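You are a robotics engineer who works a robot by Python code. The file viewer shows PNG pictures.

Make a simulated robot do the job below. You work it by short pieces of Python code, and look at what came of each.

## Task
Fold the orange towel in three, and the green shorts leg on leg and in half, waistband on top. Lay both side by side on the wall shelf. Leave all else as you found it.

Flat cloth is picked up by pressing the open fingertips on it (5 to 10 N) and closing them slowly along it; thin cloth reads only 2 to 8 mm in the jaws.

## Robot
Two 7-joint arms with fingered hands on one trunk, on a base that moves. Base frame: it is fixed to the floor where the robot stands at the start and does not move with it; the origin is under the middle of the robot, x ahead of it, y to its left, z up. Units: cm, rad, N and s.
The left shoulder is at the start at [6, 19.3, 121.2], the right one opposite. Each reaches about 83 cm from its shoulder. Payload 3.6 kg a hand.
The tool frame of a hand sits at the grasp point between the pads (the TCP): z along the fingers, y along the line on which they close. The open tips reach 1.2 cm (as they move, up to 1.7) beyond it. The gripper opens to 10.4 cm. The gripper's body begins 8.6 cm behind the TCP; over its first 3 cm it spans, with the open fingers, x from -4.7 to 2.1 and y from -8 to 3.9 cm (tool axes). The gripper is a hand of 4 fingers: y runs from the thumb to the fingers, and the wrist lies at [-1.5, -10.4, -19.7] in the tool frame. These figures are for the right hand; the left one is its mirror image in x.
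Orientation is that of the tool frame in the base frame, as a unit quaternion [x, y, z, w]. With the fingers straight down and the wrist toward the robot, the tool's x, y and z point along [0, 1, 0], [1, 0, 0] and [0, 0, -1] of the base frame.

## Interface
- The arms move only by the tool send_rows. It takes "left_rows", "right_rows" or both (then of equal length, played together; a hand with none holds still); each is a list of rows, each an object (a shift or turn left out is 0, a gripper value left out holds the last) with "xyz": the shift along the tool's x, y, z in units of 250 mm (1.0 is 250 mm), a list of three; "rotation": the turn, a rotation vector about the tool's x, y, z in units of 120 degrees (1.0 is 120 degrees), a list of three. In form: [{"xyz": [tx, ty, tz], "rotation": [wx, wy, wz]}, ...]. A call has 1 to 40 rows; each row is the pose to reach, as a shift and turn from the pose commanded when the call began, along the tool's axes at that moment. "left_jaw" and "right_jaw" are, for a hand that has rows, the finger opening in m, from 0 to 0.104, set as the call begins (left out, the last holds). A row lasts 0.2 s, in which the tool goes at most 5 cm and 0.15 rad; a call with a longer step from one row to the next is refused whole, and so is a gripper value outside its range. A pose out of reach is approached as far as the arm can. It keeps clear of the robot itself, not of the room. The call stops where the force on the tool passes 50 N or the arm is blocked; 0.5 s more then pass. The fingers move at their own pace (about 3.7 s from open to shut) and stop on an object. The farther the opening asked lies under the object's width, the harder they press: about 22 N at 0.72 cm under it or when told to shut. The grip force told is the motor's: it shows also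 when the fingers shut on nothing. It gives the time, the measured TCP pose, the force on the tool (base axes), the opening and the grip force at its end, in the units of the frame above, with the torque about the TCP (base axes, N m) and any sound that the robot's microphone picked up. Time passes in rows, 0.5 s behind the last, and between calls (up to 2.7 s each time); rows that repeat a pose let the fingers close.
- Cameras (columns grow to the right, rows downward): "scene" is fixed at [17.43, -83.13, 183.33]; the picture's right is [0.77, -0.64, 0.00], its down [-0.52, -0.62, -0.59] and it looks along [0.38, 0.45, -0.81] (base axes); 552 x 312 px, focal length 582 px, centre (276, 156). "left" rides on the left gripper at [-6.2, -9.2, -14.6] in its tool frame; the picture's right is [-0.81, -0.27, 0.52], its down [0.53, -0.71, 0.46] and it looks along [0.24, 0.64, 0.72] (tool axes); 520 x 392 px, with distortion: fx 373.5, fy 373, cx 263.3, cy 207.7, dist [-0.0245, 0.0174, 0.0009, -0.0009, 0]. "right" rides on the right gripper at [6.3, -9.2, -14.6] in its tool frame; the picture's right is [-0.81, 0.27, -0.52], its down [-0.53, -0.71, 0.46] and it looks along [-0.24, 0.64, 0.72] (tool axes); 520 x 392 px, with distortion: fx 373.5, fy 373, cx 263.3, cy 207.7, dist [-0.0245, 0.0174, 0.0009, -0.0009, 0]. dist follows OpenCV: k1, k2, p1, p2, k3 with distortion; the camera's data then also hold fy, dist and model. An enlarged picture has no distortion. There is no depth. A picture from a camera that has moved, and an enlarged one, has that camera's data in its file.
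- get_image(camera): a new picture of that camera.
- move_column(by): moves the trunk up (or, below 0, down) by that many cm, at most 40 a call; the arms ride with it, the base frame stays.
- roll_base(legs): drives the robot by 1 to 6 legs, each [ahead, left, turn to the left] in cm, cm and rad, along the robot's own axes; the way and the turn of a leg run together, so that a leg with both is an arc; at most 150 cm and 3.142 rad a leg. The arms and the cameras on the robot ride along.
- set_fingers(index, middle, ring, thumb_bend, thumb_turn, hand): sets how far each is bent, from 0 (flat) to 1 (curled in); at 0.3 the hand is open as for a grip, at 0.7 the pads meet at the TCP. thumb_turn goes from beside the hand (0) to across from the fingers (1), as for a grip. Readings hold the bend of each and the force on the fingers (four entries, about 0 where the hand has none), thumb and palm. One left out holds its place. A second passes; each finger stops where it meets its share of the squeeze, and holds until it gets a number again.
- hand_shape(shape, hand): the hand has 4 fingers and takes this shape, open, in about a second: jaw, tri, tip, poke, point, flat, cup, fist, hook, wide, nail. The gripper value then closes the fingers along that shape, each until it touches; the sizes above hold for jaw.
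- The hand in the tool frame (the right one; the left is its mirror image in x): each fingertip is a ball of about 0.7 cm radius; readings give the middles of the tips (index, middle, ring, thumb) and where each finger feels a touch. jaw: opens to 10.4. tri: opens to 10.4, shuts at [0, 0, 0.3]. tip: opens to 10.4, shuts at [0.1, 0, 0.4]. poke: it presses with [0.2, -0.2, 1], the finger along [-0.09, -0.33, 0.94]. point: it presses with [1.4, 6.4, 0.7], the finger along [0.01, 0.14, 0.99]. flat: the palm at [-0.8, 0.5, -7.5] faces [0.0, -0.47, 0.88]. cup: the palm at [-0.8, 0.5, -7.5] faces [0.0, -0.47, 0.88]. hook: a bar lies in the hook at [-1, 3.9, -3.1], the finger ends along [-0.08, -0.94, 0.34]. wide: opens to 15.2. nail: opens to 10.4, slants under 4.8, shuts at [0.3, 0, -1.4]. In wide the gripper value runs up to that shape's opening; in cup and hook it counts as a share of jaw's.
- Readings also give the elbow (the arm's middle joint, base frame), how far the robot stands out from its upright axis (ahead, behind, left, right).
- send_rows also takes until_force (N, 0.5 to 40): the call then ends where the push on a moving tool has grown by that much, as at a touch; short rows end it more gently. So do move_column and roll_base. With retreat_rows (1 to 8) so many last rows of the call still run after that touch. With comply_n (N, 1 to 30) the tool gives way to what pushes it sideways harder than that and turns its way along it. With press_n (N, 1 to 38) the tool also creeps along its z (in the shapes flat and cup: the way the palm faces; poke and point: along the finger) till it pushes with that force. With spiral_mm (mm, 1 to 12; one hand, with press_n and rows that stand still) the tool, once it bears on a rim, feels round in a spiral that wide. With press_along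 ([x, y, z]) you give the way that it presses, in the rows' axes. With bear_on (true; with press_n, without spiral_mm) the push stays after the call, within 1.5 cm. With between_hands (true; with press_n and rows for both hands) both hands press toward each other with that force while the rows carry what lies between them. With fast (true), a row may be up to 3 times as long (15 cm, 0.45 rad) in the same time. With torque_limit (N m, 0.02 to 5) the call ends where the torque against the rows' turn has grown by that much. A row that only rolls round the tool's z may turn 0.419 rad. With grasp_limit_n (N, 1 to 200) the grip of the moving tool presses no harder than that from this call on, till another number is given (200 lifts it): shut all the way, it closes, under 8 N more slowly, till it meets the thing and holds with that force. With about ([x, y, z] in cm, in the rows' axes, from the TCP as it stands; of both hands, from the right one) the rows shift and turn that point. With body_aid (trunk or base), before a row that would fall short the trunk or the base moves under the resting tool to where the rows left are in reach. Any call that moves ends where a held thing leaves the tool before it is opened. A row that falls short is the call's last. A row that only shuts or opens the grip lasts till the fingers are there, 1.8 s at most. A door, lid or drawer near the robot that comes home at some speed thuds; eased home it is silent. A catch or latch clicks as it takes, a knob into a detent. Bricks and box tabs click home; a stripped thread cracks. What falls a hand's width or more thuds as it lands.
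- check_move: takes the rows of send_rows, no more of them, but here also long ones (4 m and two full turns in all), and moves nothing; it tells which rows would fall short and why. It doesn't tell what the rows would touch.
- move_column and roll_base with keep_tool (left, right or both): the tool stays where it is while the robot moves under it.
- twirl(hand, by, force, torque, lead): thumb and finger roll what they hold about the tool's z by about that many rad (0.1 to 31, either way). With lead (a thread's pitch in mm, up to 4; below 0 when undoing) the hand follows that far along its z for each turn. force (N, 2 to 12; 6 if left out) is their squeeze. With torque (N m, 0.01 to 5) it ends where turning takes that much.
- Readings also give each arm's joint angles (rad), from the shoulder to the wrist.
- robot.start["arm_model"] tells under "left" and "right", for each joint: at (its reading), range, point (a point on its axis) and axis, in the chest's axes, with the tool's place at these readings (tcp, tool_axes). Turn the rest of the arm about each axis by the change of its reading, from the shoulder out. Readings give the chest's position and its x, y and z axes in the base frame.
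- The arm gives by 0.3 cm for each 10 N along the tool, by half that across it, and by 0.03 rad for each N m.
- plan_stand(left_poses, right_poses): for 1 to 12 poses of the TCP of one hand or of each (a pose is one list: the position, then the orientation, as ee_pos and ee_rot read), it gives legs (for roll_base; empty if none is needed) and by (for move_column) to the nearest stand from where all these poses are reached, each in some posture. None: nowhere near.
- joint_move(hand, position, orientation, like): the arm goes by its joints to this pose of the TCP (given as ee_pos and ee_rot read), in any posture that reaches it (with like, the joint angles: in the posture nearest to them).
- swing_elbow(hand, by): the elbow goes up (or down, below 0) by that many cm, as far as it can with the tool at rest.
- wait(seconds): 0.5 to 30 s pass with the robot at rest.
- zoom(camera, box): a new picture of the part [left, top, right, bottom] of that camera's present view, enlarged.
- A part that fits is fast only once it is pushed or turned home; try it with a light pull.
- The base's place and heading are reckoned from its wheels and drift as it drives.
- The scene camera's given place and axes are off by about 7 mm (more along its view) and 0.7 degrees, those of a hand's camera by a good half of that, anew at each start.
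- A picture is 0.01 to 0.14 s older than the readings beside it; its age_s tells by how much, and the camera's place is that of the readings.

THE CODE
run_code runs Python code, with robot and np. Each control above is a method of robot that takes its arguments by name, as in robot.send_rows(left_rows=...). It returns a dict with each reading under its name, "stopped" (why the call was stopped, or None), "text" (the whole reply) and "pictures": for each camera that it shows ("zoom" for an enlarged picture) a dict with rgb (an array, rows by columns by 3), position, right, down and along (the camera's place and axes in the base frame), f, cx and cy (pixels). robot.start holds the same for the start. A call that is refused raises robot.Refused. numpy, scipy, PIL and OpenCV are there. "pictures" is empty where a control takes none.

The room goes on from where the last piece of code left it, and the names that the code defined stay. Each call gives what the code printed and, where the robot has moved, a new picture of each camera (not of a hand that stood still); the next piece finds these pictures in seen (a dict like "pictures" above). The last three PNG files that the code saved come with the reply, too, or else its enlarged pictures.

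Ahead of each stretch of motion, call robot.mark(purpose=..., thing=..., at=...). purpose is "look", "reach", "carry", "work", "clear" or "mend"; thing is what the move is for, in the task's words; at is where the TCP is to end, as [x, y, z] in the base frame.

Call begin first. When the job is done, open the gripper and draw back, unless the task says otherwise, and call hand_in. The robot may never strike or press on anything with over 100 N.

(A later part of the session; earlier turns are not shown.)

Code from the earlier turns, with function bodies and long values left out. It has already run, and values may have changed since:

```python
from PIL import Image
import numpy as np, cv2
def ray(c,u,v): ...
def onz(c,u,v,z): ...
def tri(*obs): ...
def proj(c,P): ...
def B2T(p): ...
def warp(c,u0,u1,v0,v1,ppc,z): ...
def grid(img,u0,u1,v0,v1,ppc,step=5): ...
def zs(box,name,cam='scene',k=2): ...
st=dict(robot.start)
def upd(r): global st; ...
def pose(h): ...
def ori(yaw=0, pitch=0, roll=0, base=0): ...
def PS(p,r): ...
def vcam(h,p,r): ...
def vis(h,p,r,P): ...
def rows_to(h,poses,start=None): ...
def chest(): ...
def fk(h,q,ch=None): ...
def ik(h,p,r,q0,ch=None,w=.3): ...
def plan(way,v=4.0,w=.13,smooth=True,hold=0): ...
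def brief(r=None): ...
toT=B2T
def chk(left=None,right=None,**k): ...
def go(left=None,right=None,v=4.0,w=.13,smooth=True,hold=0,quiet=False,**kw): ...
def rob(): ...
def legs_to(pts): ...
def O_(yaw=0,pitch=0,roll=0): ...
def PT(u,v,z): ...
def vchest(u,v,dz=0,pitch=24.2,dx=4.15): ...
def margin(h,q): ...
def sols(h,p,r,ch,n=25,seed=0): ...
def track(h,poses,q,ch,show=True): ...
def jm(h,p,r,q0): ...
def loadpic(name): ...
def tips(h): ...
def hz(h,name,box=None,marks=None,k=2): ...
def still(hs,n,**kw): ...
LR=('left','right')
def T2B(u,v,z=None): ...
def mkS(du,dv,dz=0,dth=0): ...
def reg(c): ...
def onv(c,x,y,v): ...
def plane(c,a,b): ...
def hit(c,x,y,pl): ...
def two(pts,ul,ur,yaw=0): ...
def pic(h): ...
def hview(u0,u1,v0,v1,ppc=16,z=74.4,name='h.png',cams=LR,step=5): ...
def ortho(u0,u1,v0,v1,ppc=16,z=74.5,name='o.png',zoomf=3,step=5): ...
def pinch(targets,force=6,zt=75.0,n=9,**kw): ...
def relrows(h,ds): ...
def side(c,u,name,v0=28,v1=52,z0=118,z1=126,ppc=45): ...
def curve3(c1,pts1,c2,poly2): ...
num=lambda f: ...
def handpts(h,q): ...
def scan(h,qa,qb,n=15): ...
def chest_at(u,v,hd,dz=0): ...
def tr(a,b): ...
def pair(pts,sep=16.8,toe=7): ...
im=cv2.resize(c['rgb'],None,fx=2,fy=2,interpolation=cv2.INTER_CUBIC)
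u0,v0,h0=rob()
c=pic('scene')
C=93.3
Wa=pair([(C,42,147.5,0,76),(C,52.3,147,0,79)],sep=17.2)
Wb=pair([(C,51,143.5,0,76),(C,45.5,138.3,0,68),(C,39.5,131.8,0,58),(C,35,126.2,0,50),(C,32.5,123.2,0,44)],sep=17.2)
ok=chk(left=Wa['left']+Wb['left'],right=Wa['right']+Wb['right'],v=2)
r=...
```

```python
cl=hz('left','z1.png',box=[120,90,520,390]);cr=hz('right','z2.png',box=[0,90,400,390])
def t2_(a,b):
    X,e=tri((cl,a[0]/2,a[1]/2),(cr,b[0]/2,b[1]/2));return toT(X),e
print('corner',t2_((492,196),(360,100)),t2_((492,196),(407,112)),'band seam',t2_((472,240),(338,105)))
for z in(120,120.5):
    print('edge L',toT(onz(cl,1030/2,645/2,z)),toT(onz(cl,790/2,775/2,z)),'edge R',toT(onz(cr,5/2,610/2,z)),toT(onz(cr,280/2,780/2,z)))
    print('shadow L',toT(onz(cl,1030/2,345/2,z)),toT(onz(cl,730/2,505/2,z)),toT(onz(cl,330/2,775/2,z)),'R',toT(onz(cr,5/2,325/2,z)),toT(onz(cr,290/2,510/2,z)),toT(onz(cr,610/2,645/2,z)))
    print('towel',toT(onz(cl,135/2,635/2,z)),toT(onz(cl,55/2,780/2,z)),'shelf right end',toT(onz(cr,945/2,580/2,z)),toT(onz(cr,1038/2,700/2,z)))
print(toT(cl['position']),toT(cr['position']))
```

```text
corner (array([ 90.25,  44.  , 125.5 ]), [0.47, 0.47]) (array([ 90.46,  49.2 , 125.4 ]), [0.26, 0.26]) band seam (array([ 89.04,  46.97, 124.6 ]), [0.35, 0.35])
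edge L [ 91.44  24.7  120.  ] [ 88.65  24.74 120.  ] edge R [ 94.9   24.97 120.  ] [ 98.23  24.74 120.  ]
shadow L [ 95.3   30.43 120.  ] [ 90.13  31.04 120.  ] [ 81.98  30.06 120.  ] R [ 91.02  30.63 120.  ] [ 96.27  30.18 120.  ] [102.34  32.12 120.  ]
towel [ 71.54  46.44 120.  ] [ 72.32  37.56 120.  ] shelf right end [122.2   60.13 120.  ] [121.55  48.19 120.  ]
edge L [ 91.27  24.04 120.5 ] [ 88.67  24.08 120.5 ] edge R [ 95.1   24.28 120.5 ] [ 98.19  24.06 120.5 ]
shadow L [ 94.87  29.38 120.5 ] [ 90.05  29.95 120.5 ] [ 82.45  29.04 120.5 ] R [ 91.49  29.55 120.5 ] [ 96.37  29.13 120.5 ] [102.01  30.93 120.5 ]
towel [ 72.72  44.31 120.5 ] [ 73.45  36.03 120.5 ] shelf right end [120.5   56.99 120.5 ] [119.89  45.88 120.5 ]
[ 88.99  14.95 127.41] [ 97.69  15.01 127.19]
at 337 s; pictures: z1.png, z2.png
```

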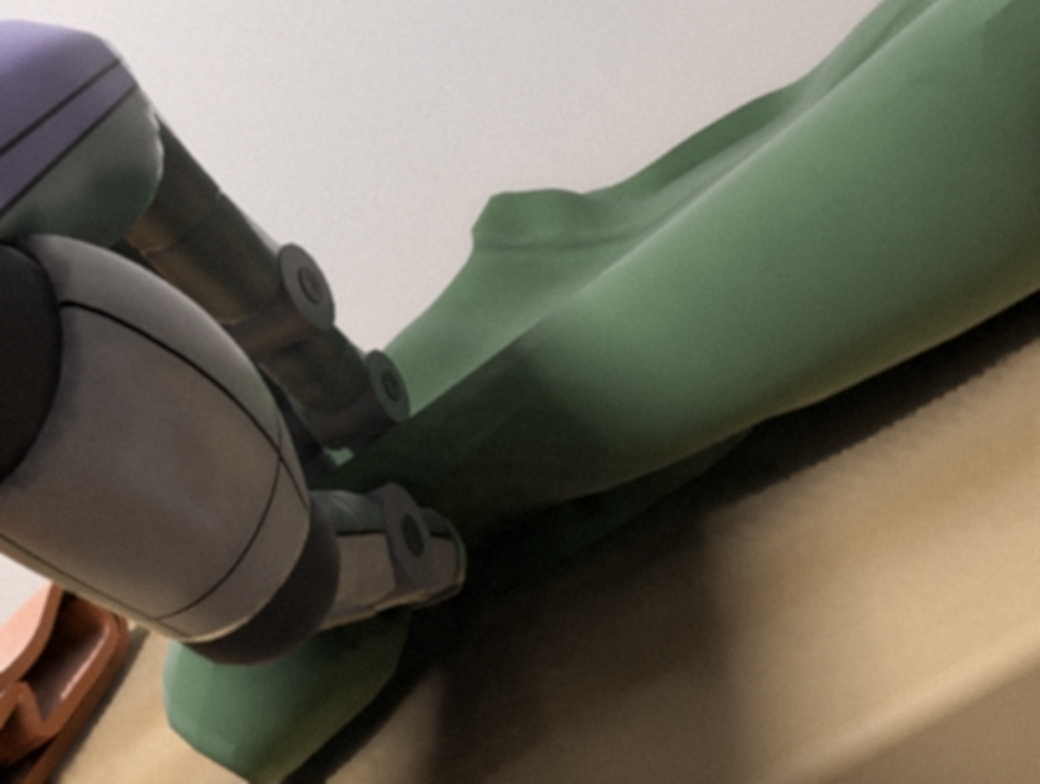

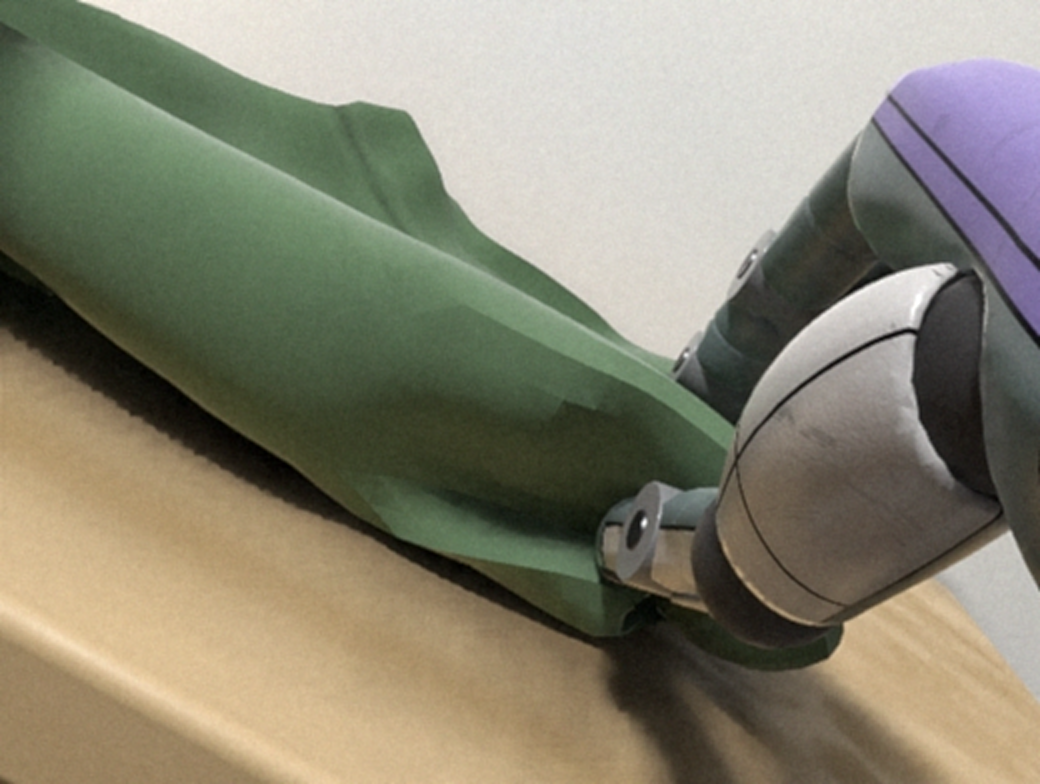

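```python
r=go(**pair([(C,31.3,123.4,0,44),(C,30.3,123.0,0,44)],sep=17.2),v=0.7)
cl=hz('left','z1.png',box=[120,90,520,390]);cr=hz('right','z2.png',box=[0,90,400,390])
```

```text
t 338.7 stopped: None
left T [ 84.63  30.31 123.01] F [3.6, -0.3, 0.2] gap 0.0 grip 22.5 q [ 0.93  0.45 -0.62  2.05  0.04 -1.22  0.72] elb [ 61.78  -3.85 112.4 ]
right T [101.96  30.31 123.01] F [-2.7, 1.5, 1.3] gap 0.6 grip 22.2 q [ 0.9   0.44 -0.57  2.06  0.05 -1.22  0.66] elb [123.87  -4.23 111.71]
at 339 s; pictures: scene, right, left, z1.png, z2.png
```

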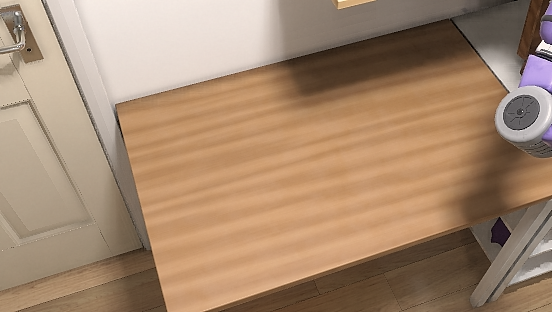

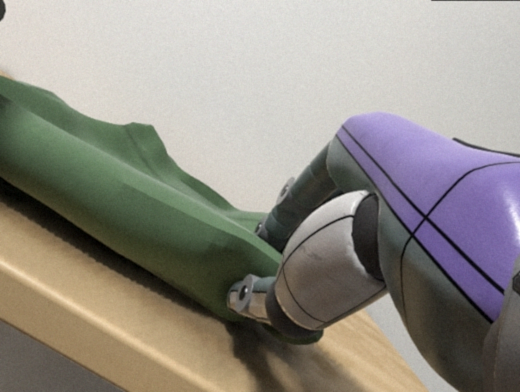

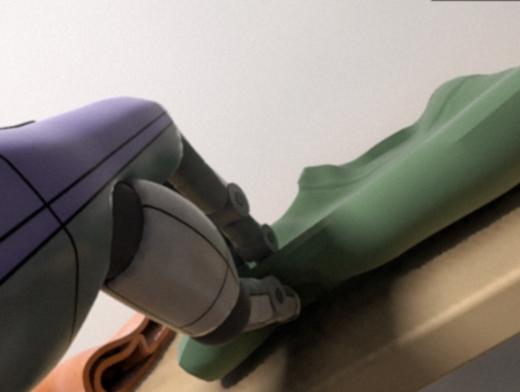

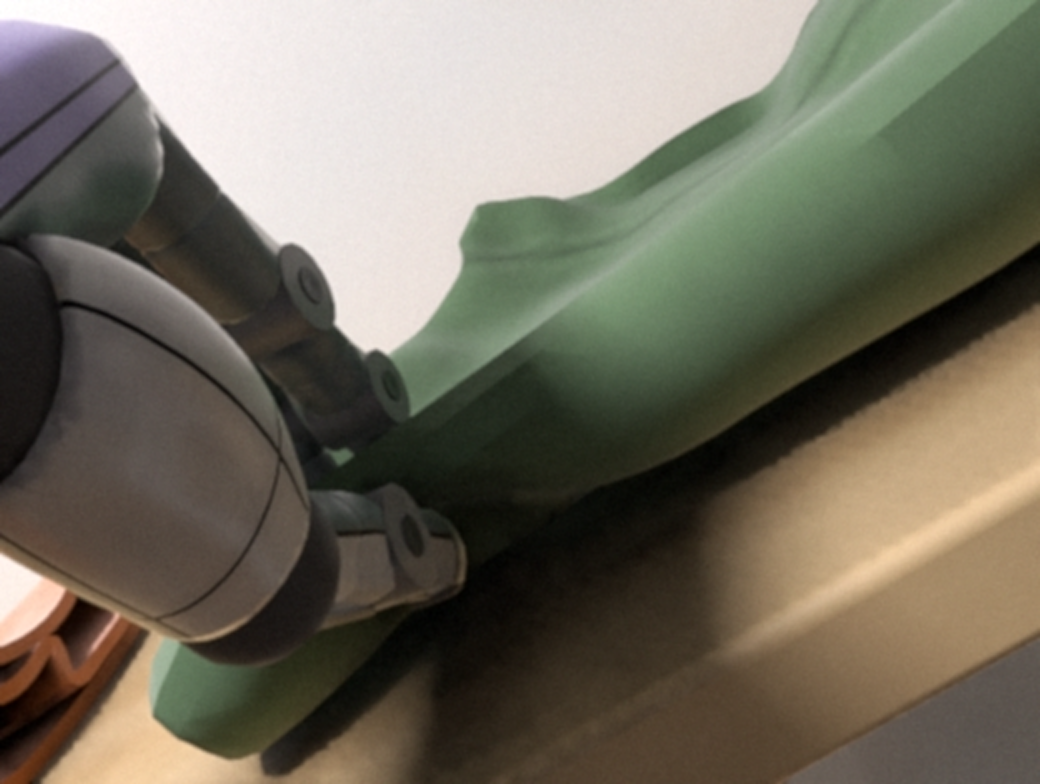

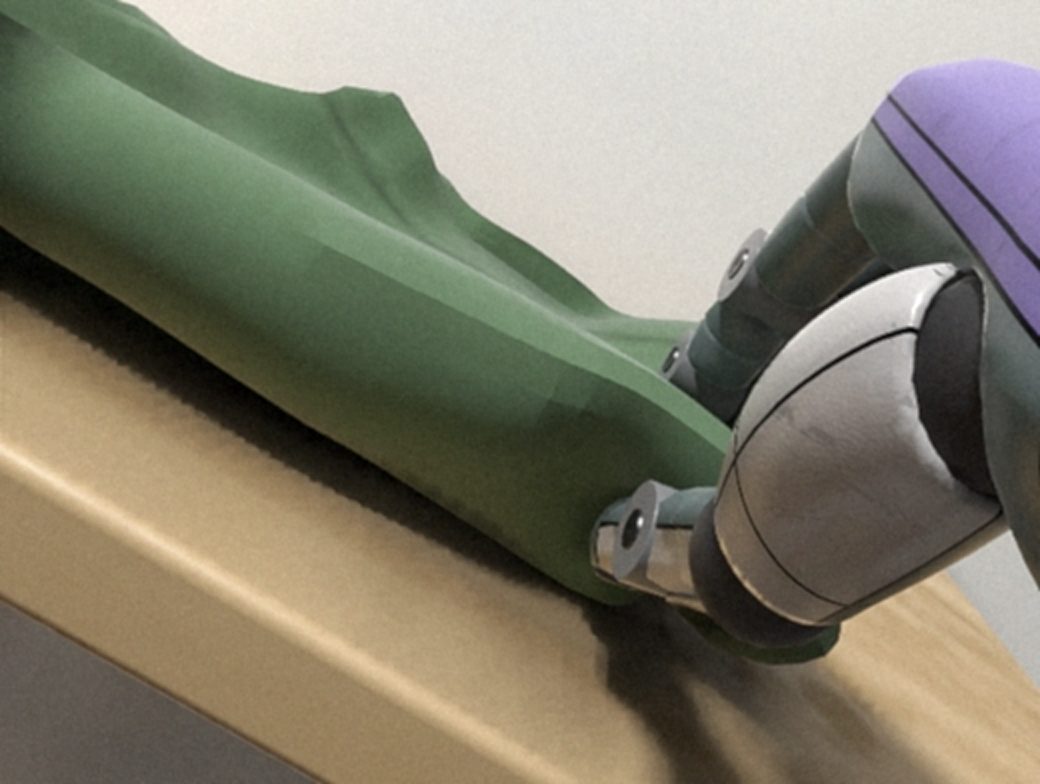

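```python
robot.mark(purpose='clear',thing='green shorts',at=PT(C,23,134).tolist())
W1=pair([(C,30.0,123.4,0,40),(C,29.2,123.9,0,35)],sep=17.2)
W2=pair([(C,27.3,125,0,32),(C,25,128.5,0,28),(C,24,134,0,22)],sep=17.6)
if chk(left=W1['left']+W2['left'],right=W1['right']+W2['right'],v=1):
    r=go(**W1,v=.3,w=.025,hold=1,left_jaw=0.055,right_jaw=0.055)
    if not r['stopped']:r=go(**W2,v=1.5,w=.05)
for h in LR:Image.fromarray(cv2.resize(pic(h)['rgb'],None,fx=2,fy=2,interpolation=cv2.INTER_CUBIC)).save(h+'.png')
hview(65,120,20,62,12,z=123,name='h.png')
```

```text
14 rows: every row is in reach
t 340.4 stopped: None
left T [ 84.76  29.2  123.95] F [0.5, 0.3, -0.1] gap 5.52 grip 0.1 q [ 1.04  0.42 -0.61  2.03  0.21 -1.43  0.66] elb [ 62.56  -1.64 114.8 ]
right T [101.94  29.2  123.95] F [-0.2, 0.0, 0.6] gap 5.56 grip 0.1 q [ 1.02  0.41 -0.56  2.04  0.21 -1.44  0.61] elb [123.13  -1.95 114.2 ]
t 342.6 stopped: None
left T [ 84.45  23.93 133.95] F [0.3, -0.1, -0.1] gap 5.52 grip 0.0 q [ 1.41  0.35 -0.54  1.97  0.55 -1.9   0.65] elb [ 64.52   3.14 124.7 ]
right T [102.06  23.99 133.91] F [-0.1, -0.1, 0.5] gap 5.56 grip 0.1 q [ 1.39  0.33 -0.5   1.97  0.53 -1.92  0.61] elb [121.13   3.18 124.2 ]
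at 343 s; pictures: scene, right, left, left.png, right.png, h.png
```

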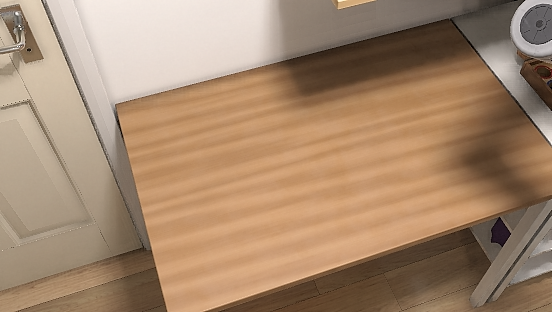

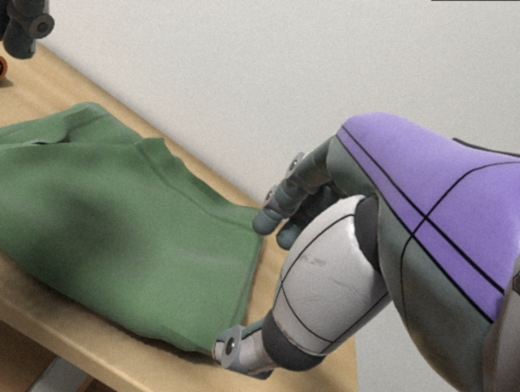

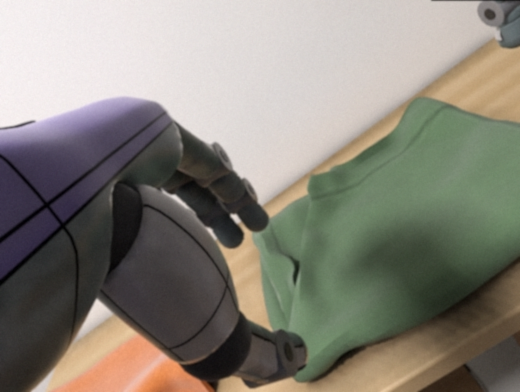

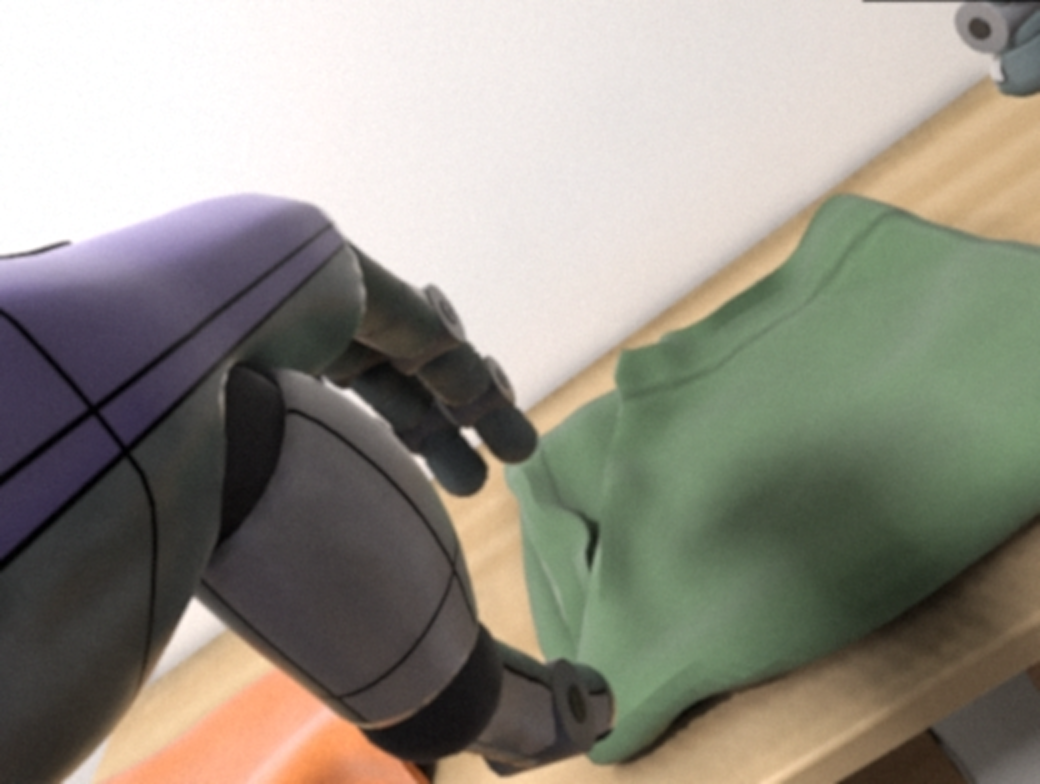

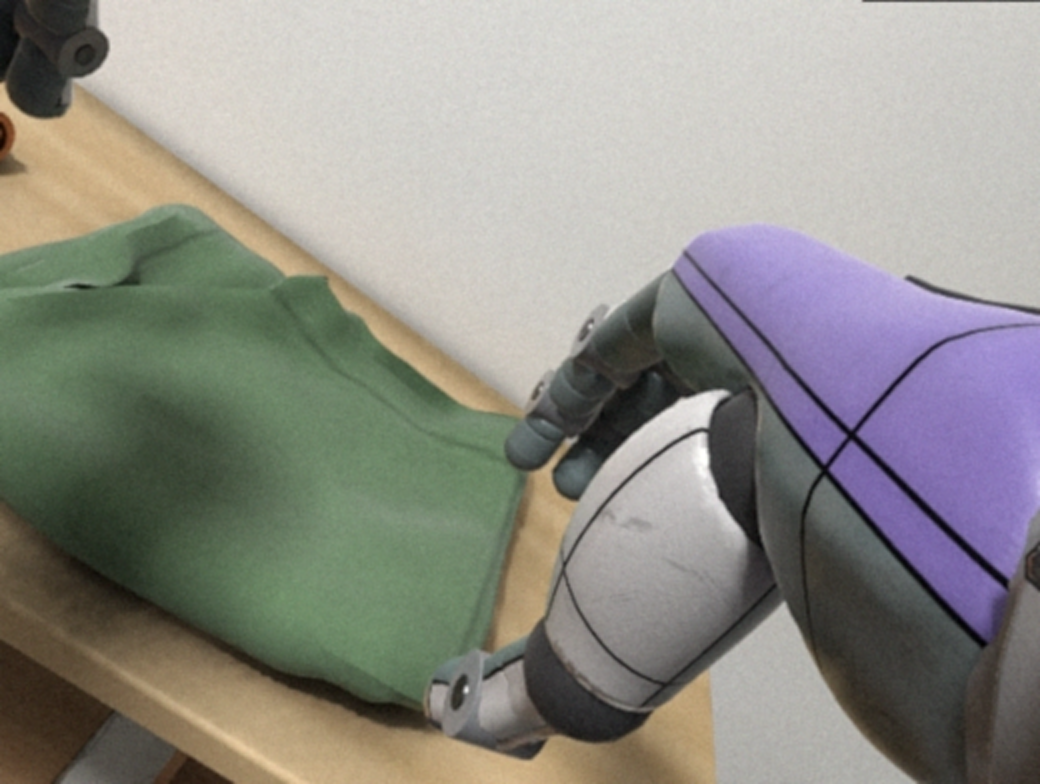

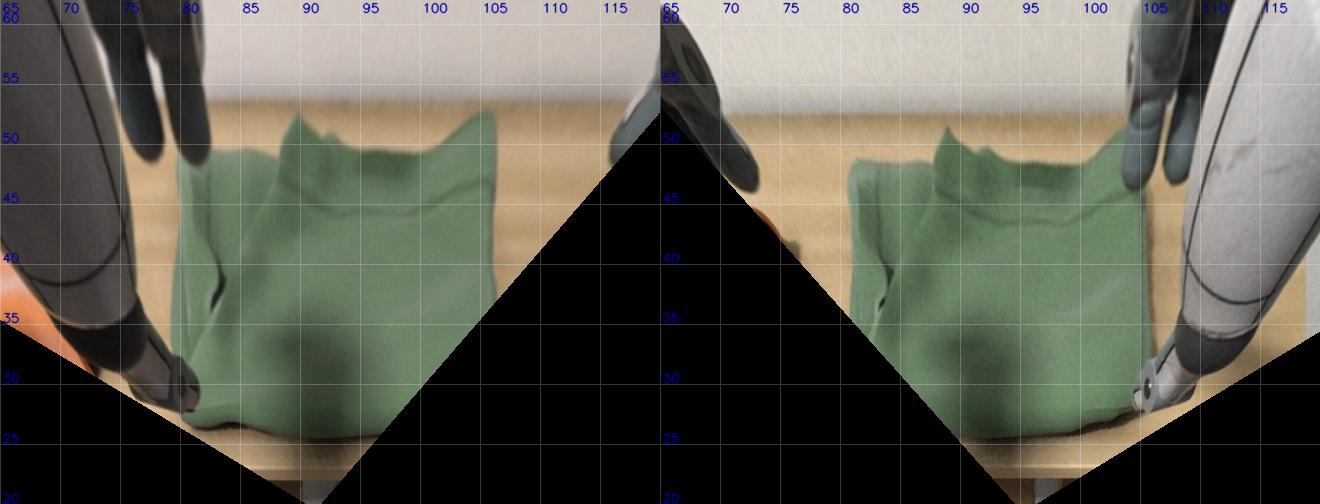

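```python
cl=hz('left','z1.png',box=[230,80,520,390]);cr=hz('right','z2.png',box=[0,70,290,370])
cl2=hz('left','z3.png',box=[235,160,375,340])
```

```text
at 343 s; pictures: z1.png, z2.png, z3.png
```

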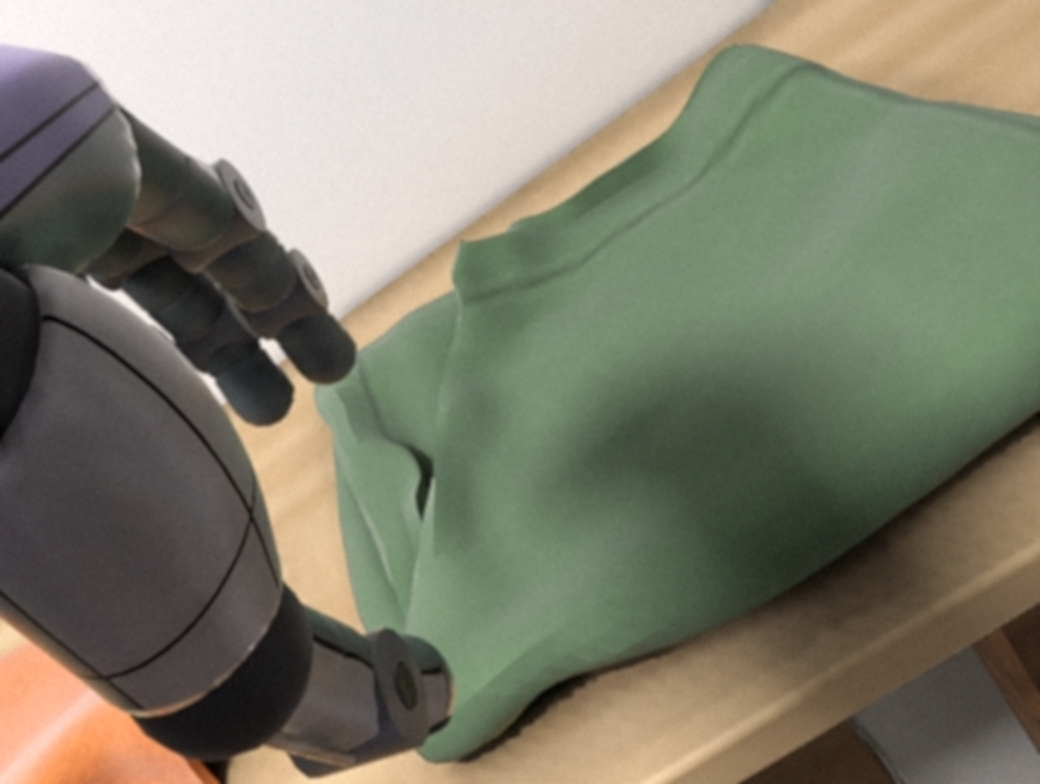

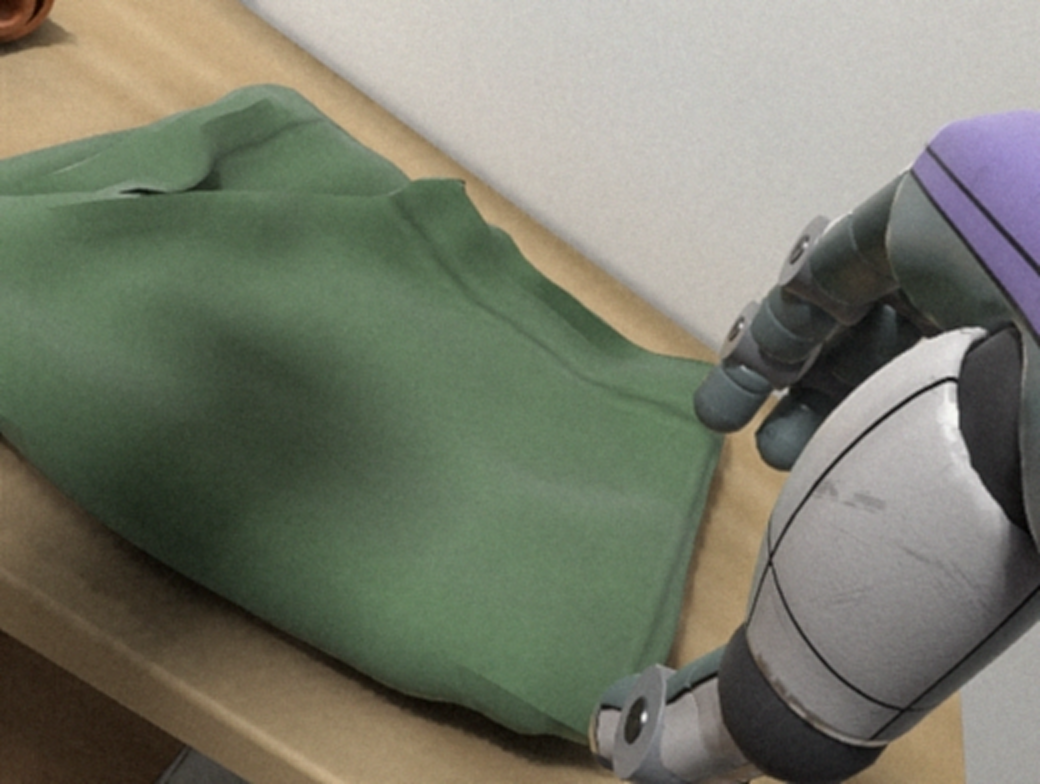

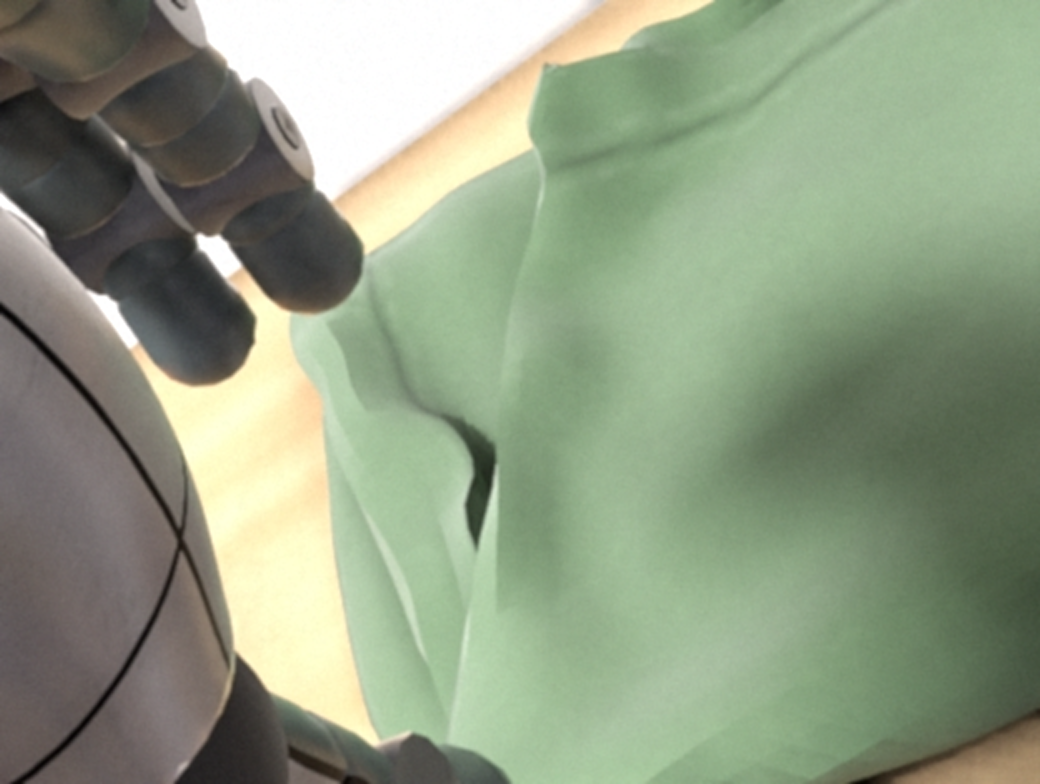

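```python
for nm,a,b in[('waist left corner',(462,242),(463,182)),('band seam left',(462,300),(398,200)),('band seam right',(805,66),(722,440)),('band bump',(520,222),(497,230)),('hem corner',(322,390),(270,88)),('dark slit',(421,515),(118,193)),('band seam dip',(690,185),(600,385))]:
    print(nm,t2_(a,b))
print('wall line',toT(onv(cl,500/2,200/2,59.7)),toT(onv(cr,500/2,195/2,59.7)))
print('fold shadow',[toT(onz(cl,x/2,y/2,120)) for x,y in[(480,762),(580,688),(800,595),(1035,440)]],[toT(onz(cr,x/2,y/2,120)) for x,y in[(10,475),(200,610),(400,715),(580,765)]])
print('edge',toT(onz(cl,1030/2,545/2,120)),toT(onz(cl,650/2,770/2,120)),toT(onz(cr,10/2,575/2,120)))
print('towel corner',toT(onz(cr,50/2,20/2,121)),toT(onz(cl,215/2,770/2,121)))
```

```text
waist left corner (array([ 89.74,  47.97, 124.9 ]), [0.24, 0.24])
band seam left (array([ 88.24,  46.24, 123.3 ]), [0.29, 0.29])
band seam right (array([105.18,  44.83, 123.8 ]), [0.17, 0.17])
band bump (array([ 92.32,  46.47, 124.8 ]), [0.22, 0.22])
hem corner (array([ 79.54,  51.02, 121.3 ]), [0.18, 0.18])
dark slit (array([ 82.15,  37.91, 121.5 ]), [0.04, 0.04])
band seam dip (array([ 99.83,  48.08, 120.4 ]), [0.11, 0.11])
wall line [ 93.21  59.7  120.18] [ 89.47  59.7  119.48]
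fold shadow [array([ 80.62,  28.37, 120.  ]), array([ 84.44,  28.69, 120.  ]), array([ 91.28,  27.39, 120.  ]), array([ 98.82,  27.59, 120.  ])] [array([ 87.9 ,  27.58, 120.  ]), array([ 93.91,  27.23, 120.  ]), array([ 99.95,  27.83, 120.  ]), array([105.48,  29.76, 120.  ])]
edge [ 96.44  25.13 120.  ] [ 85.16  25.32 120.  ] [ 90.03  25.26 120.  ]
towel corner [ 73.42  45.01 121.  ] [ 71.25  33.23 121.  ]
at 343 s; pictures: none, as the robot has not moved
```

```python
robot.mark(purpose='clear',thing='green shorts',at=PT(C,15,136).tolist())
done=False
for v_,z_,P in[(14,136,33),(15.5,136,33),(17,136,33),(18,135,30)]:
    L=[(PT(81,v_,z_),O_(-4,P))];Rr=[(PT(102.5,v_+1,z_),O_(20,P))]
    if chk(left=L,right=Rr,v=2,w=.06):
        r=go(left=L,right=Rr,v=2,w=.06,hold=4,left_jaw=0.104,right_jaw=0.104);break
for h in LR:Image.fromarray(cv2.resize(pic(h)['rgb'],None,fx=2,fy=2,interpolation=cv2.INTER_CUBIC)).save(h+'.png')
hview(38,122,20,62,8,z=122.5,name='h.png')
```

```text
6 rows: every row is in reach
t 344.6 stopped: None
left T [ 80.92  14.06 136.07] F [0.4, 0.1, 0.0] gap 9.8 grip 0.0 q [ 1.6   0.72 -0.72  2.42  0.81 -1.92  1.09] elb [ 54.65  -1.26 130.6 ]
right T [102.55  14.97 136.02] F [-0.1, 0.1, 0.8] gap 9.72 grip 0.1 q [ 1.39  0.65 -0.48  2.37  0.87 -1.73  0.78] elb [129.99  -0.9  125.4 ]
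at 346 s; pictures: scene, right, left, left.png, right.png, h.png
```

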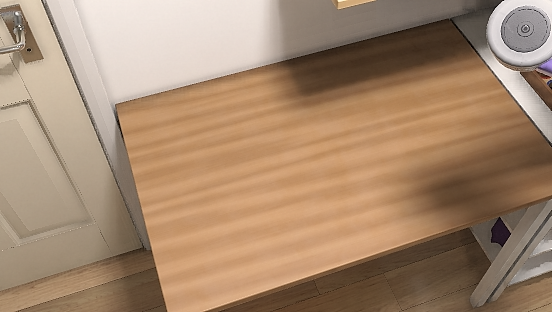

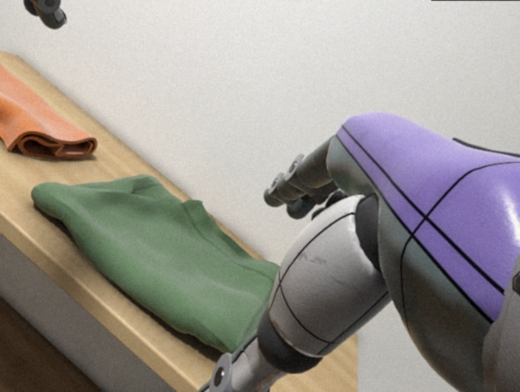

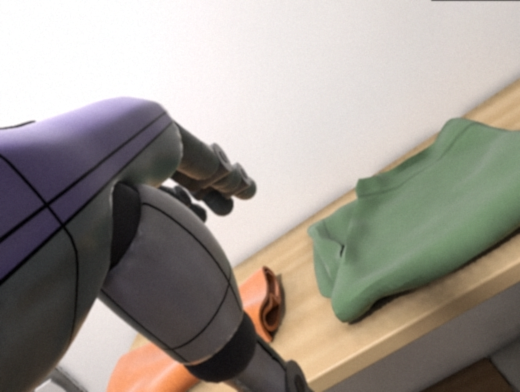

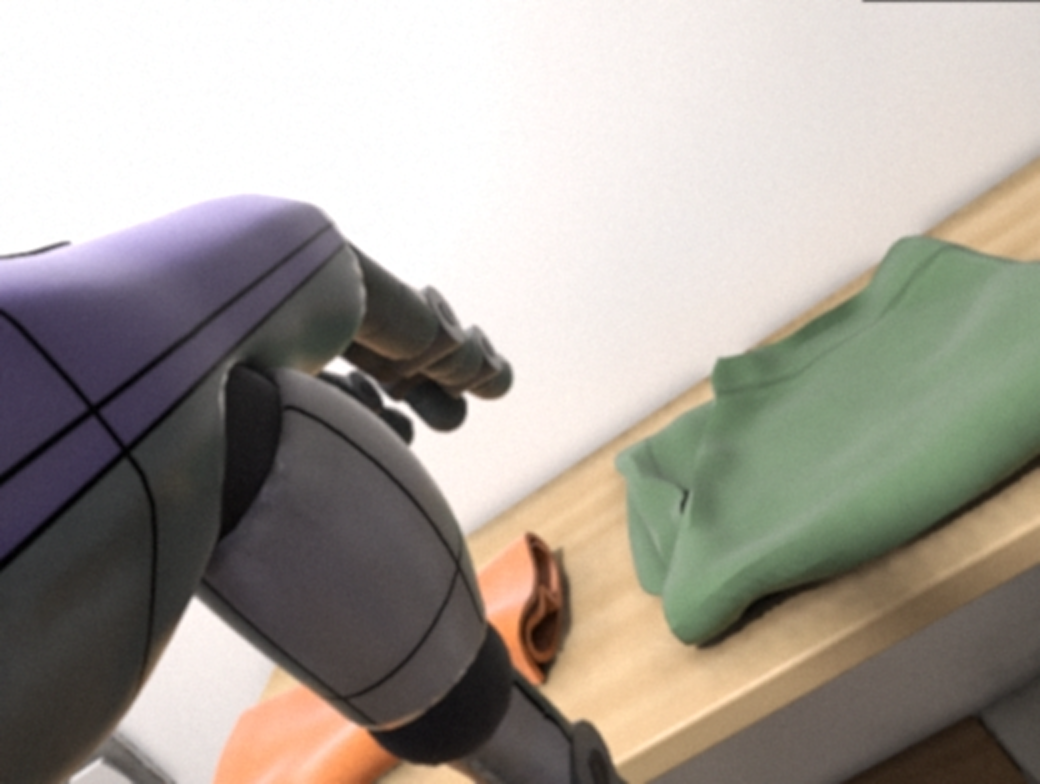

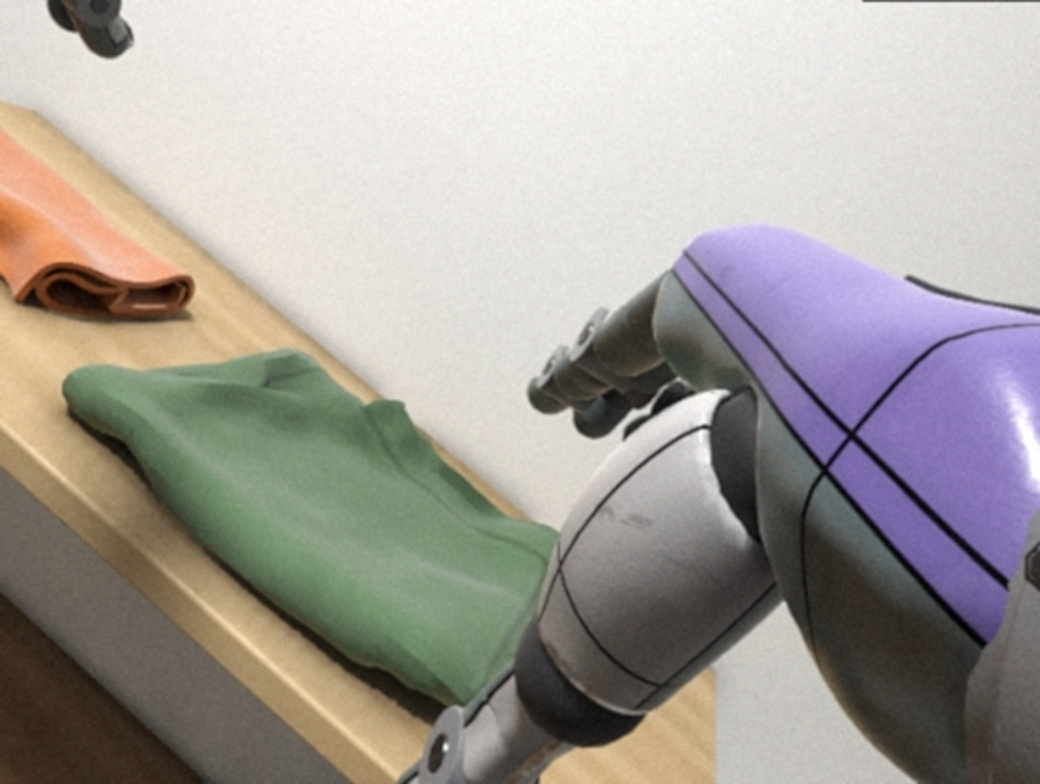

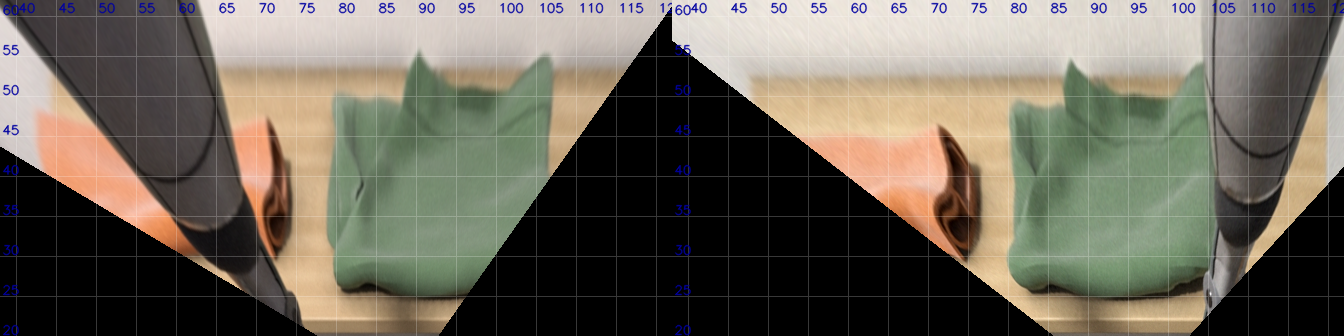

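```python
a=hz('right','z1.png',box=[0,95,130,193]);b=hz('left','z2.png',box=[70,290,205,392])
print('shelf left end',[toT(onz(pic('left'),x,y,120)) for x,y in[(137,334),(131,350)]])
print('towel left end',[toT(onz(pic('left'),x,y,z)) for x,y,z in[(121,357,123),(121,357,122),(108,390,123),(108,390,122)]])
zs([440,0,552,130],'z3.png')
```

```text
shelf left end [array([ 39.61,  58.72, 120.  ]), array([ 40.25,  53.68, 120.  ])]
towel left end [array([ 44.07,  46.39, 123.  ]), array([ 42.01,  48.76, 122.  ]), array([ 45.09,  39.08, 123.  ]), array([ 43.09,  41.08, 122.  ])]
at 350 s; pictures: z1.png, z2.png, z3.png
```

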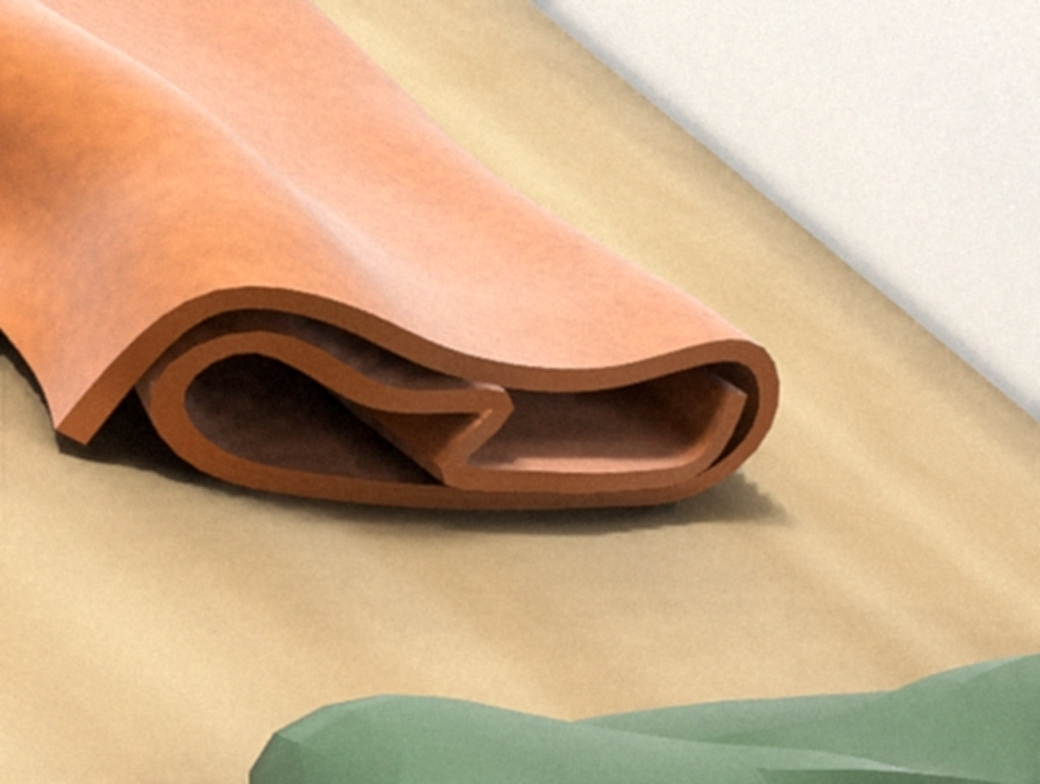

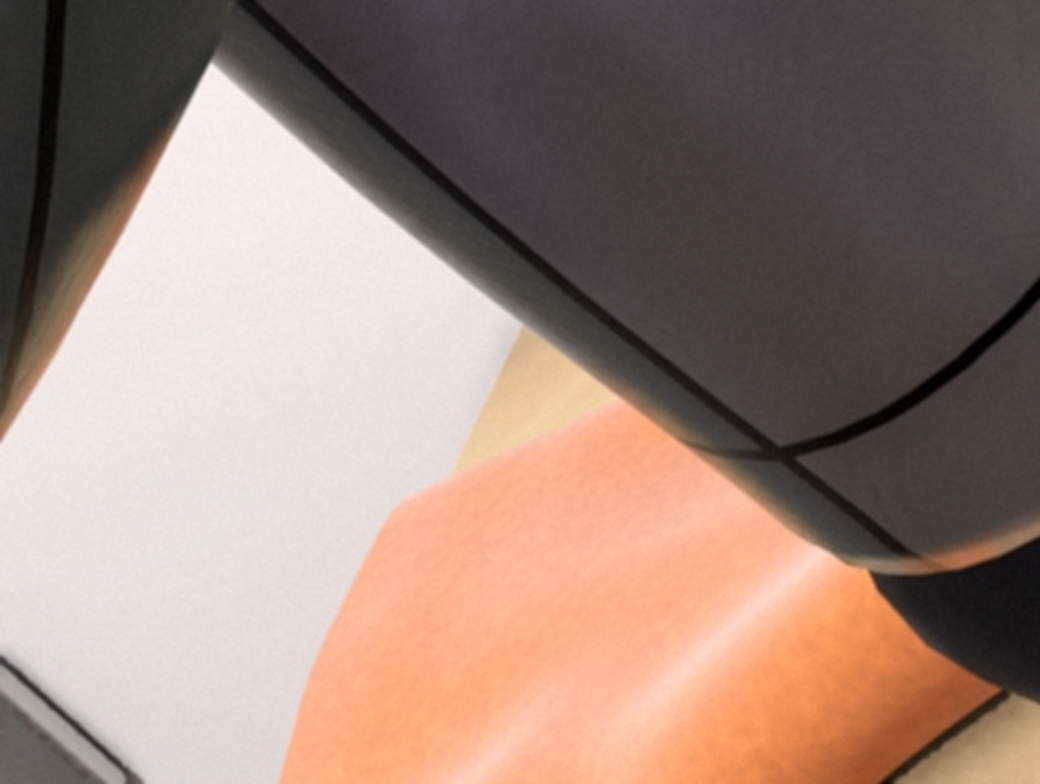

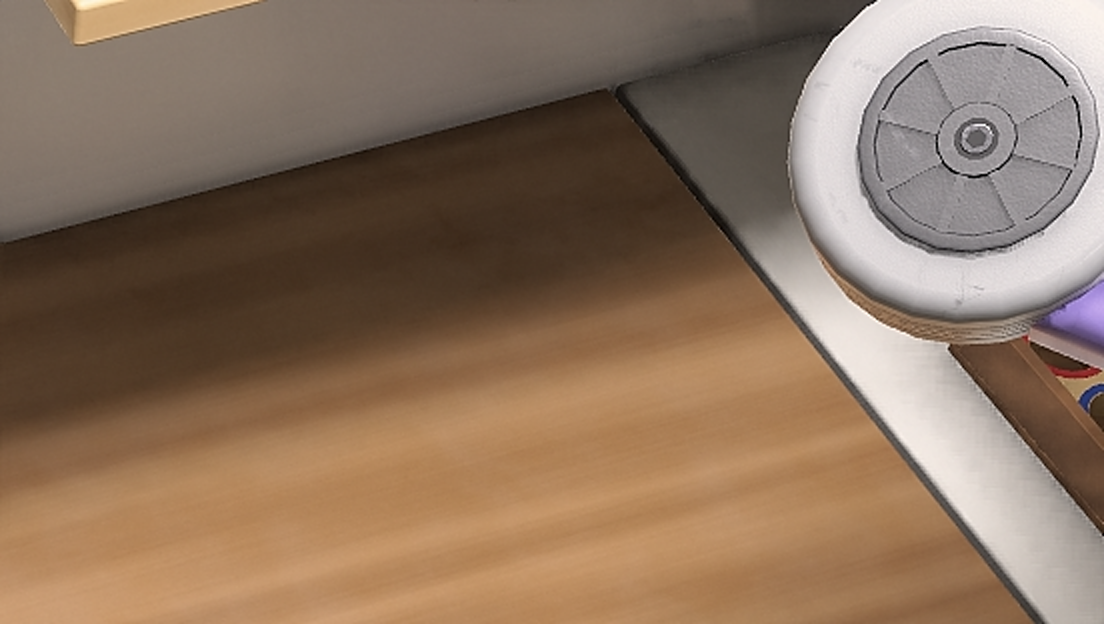

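Request:
hand_in()

```text
Handed in.
```

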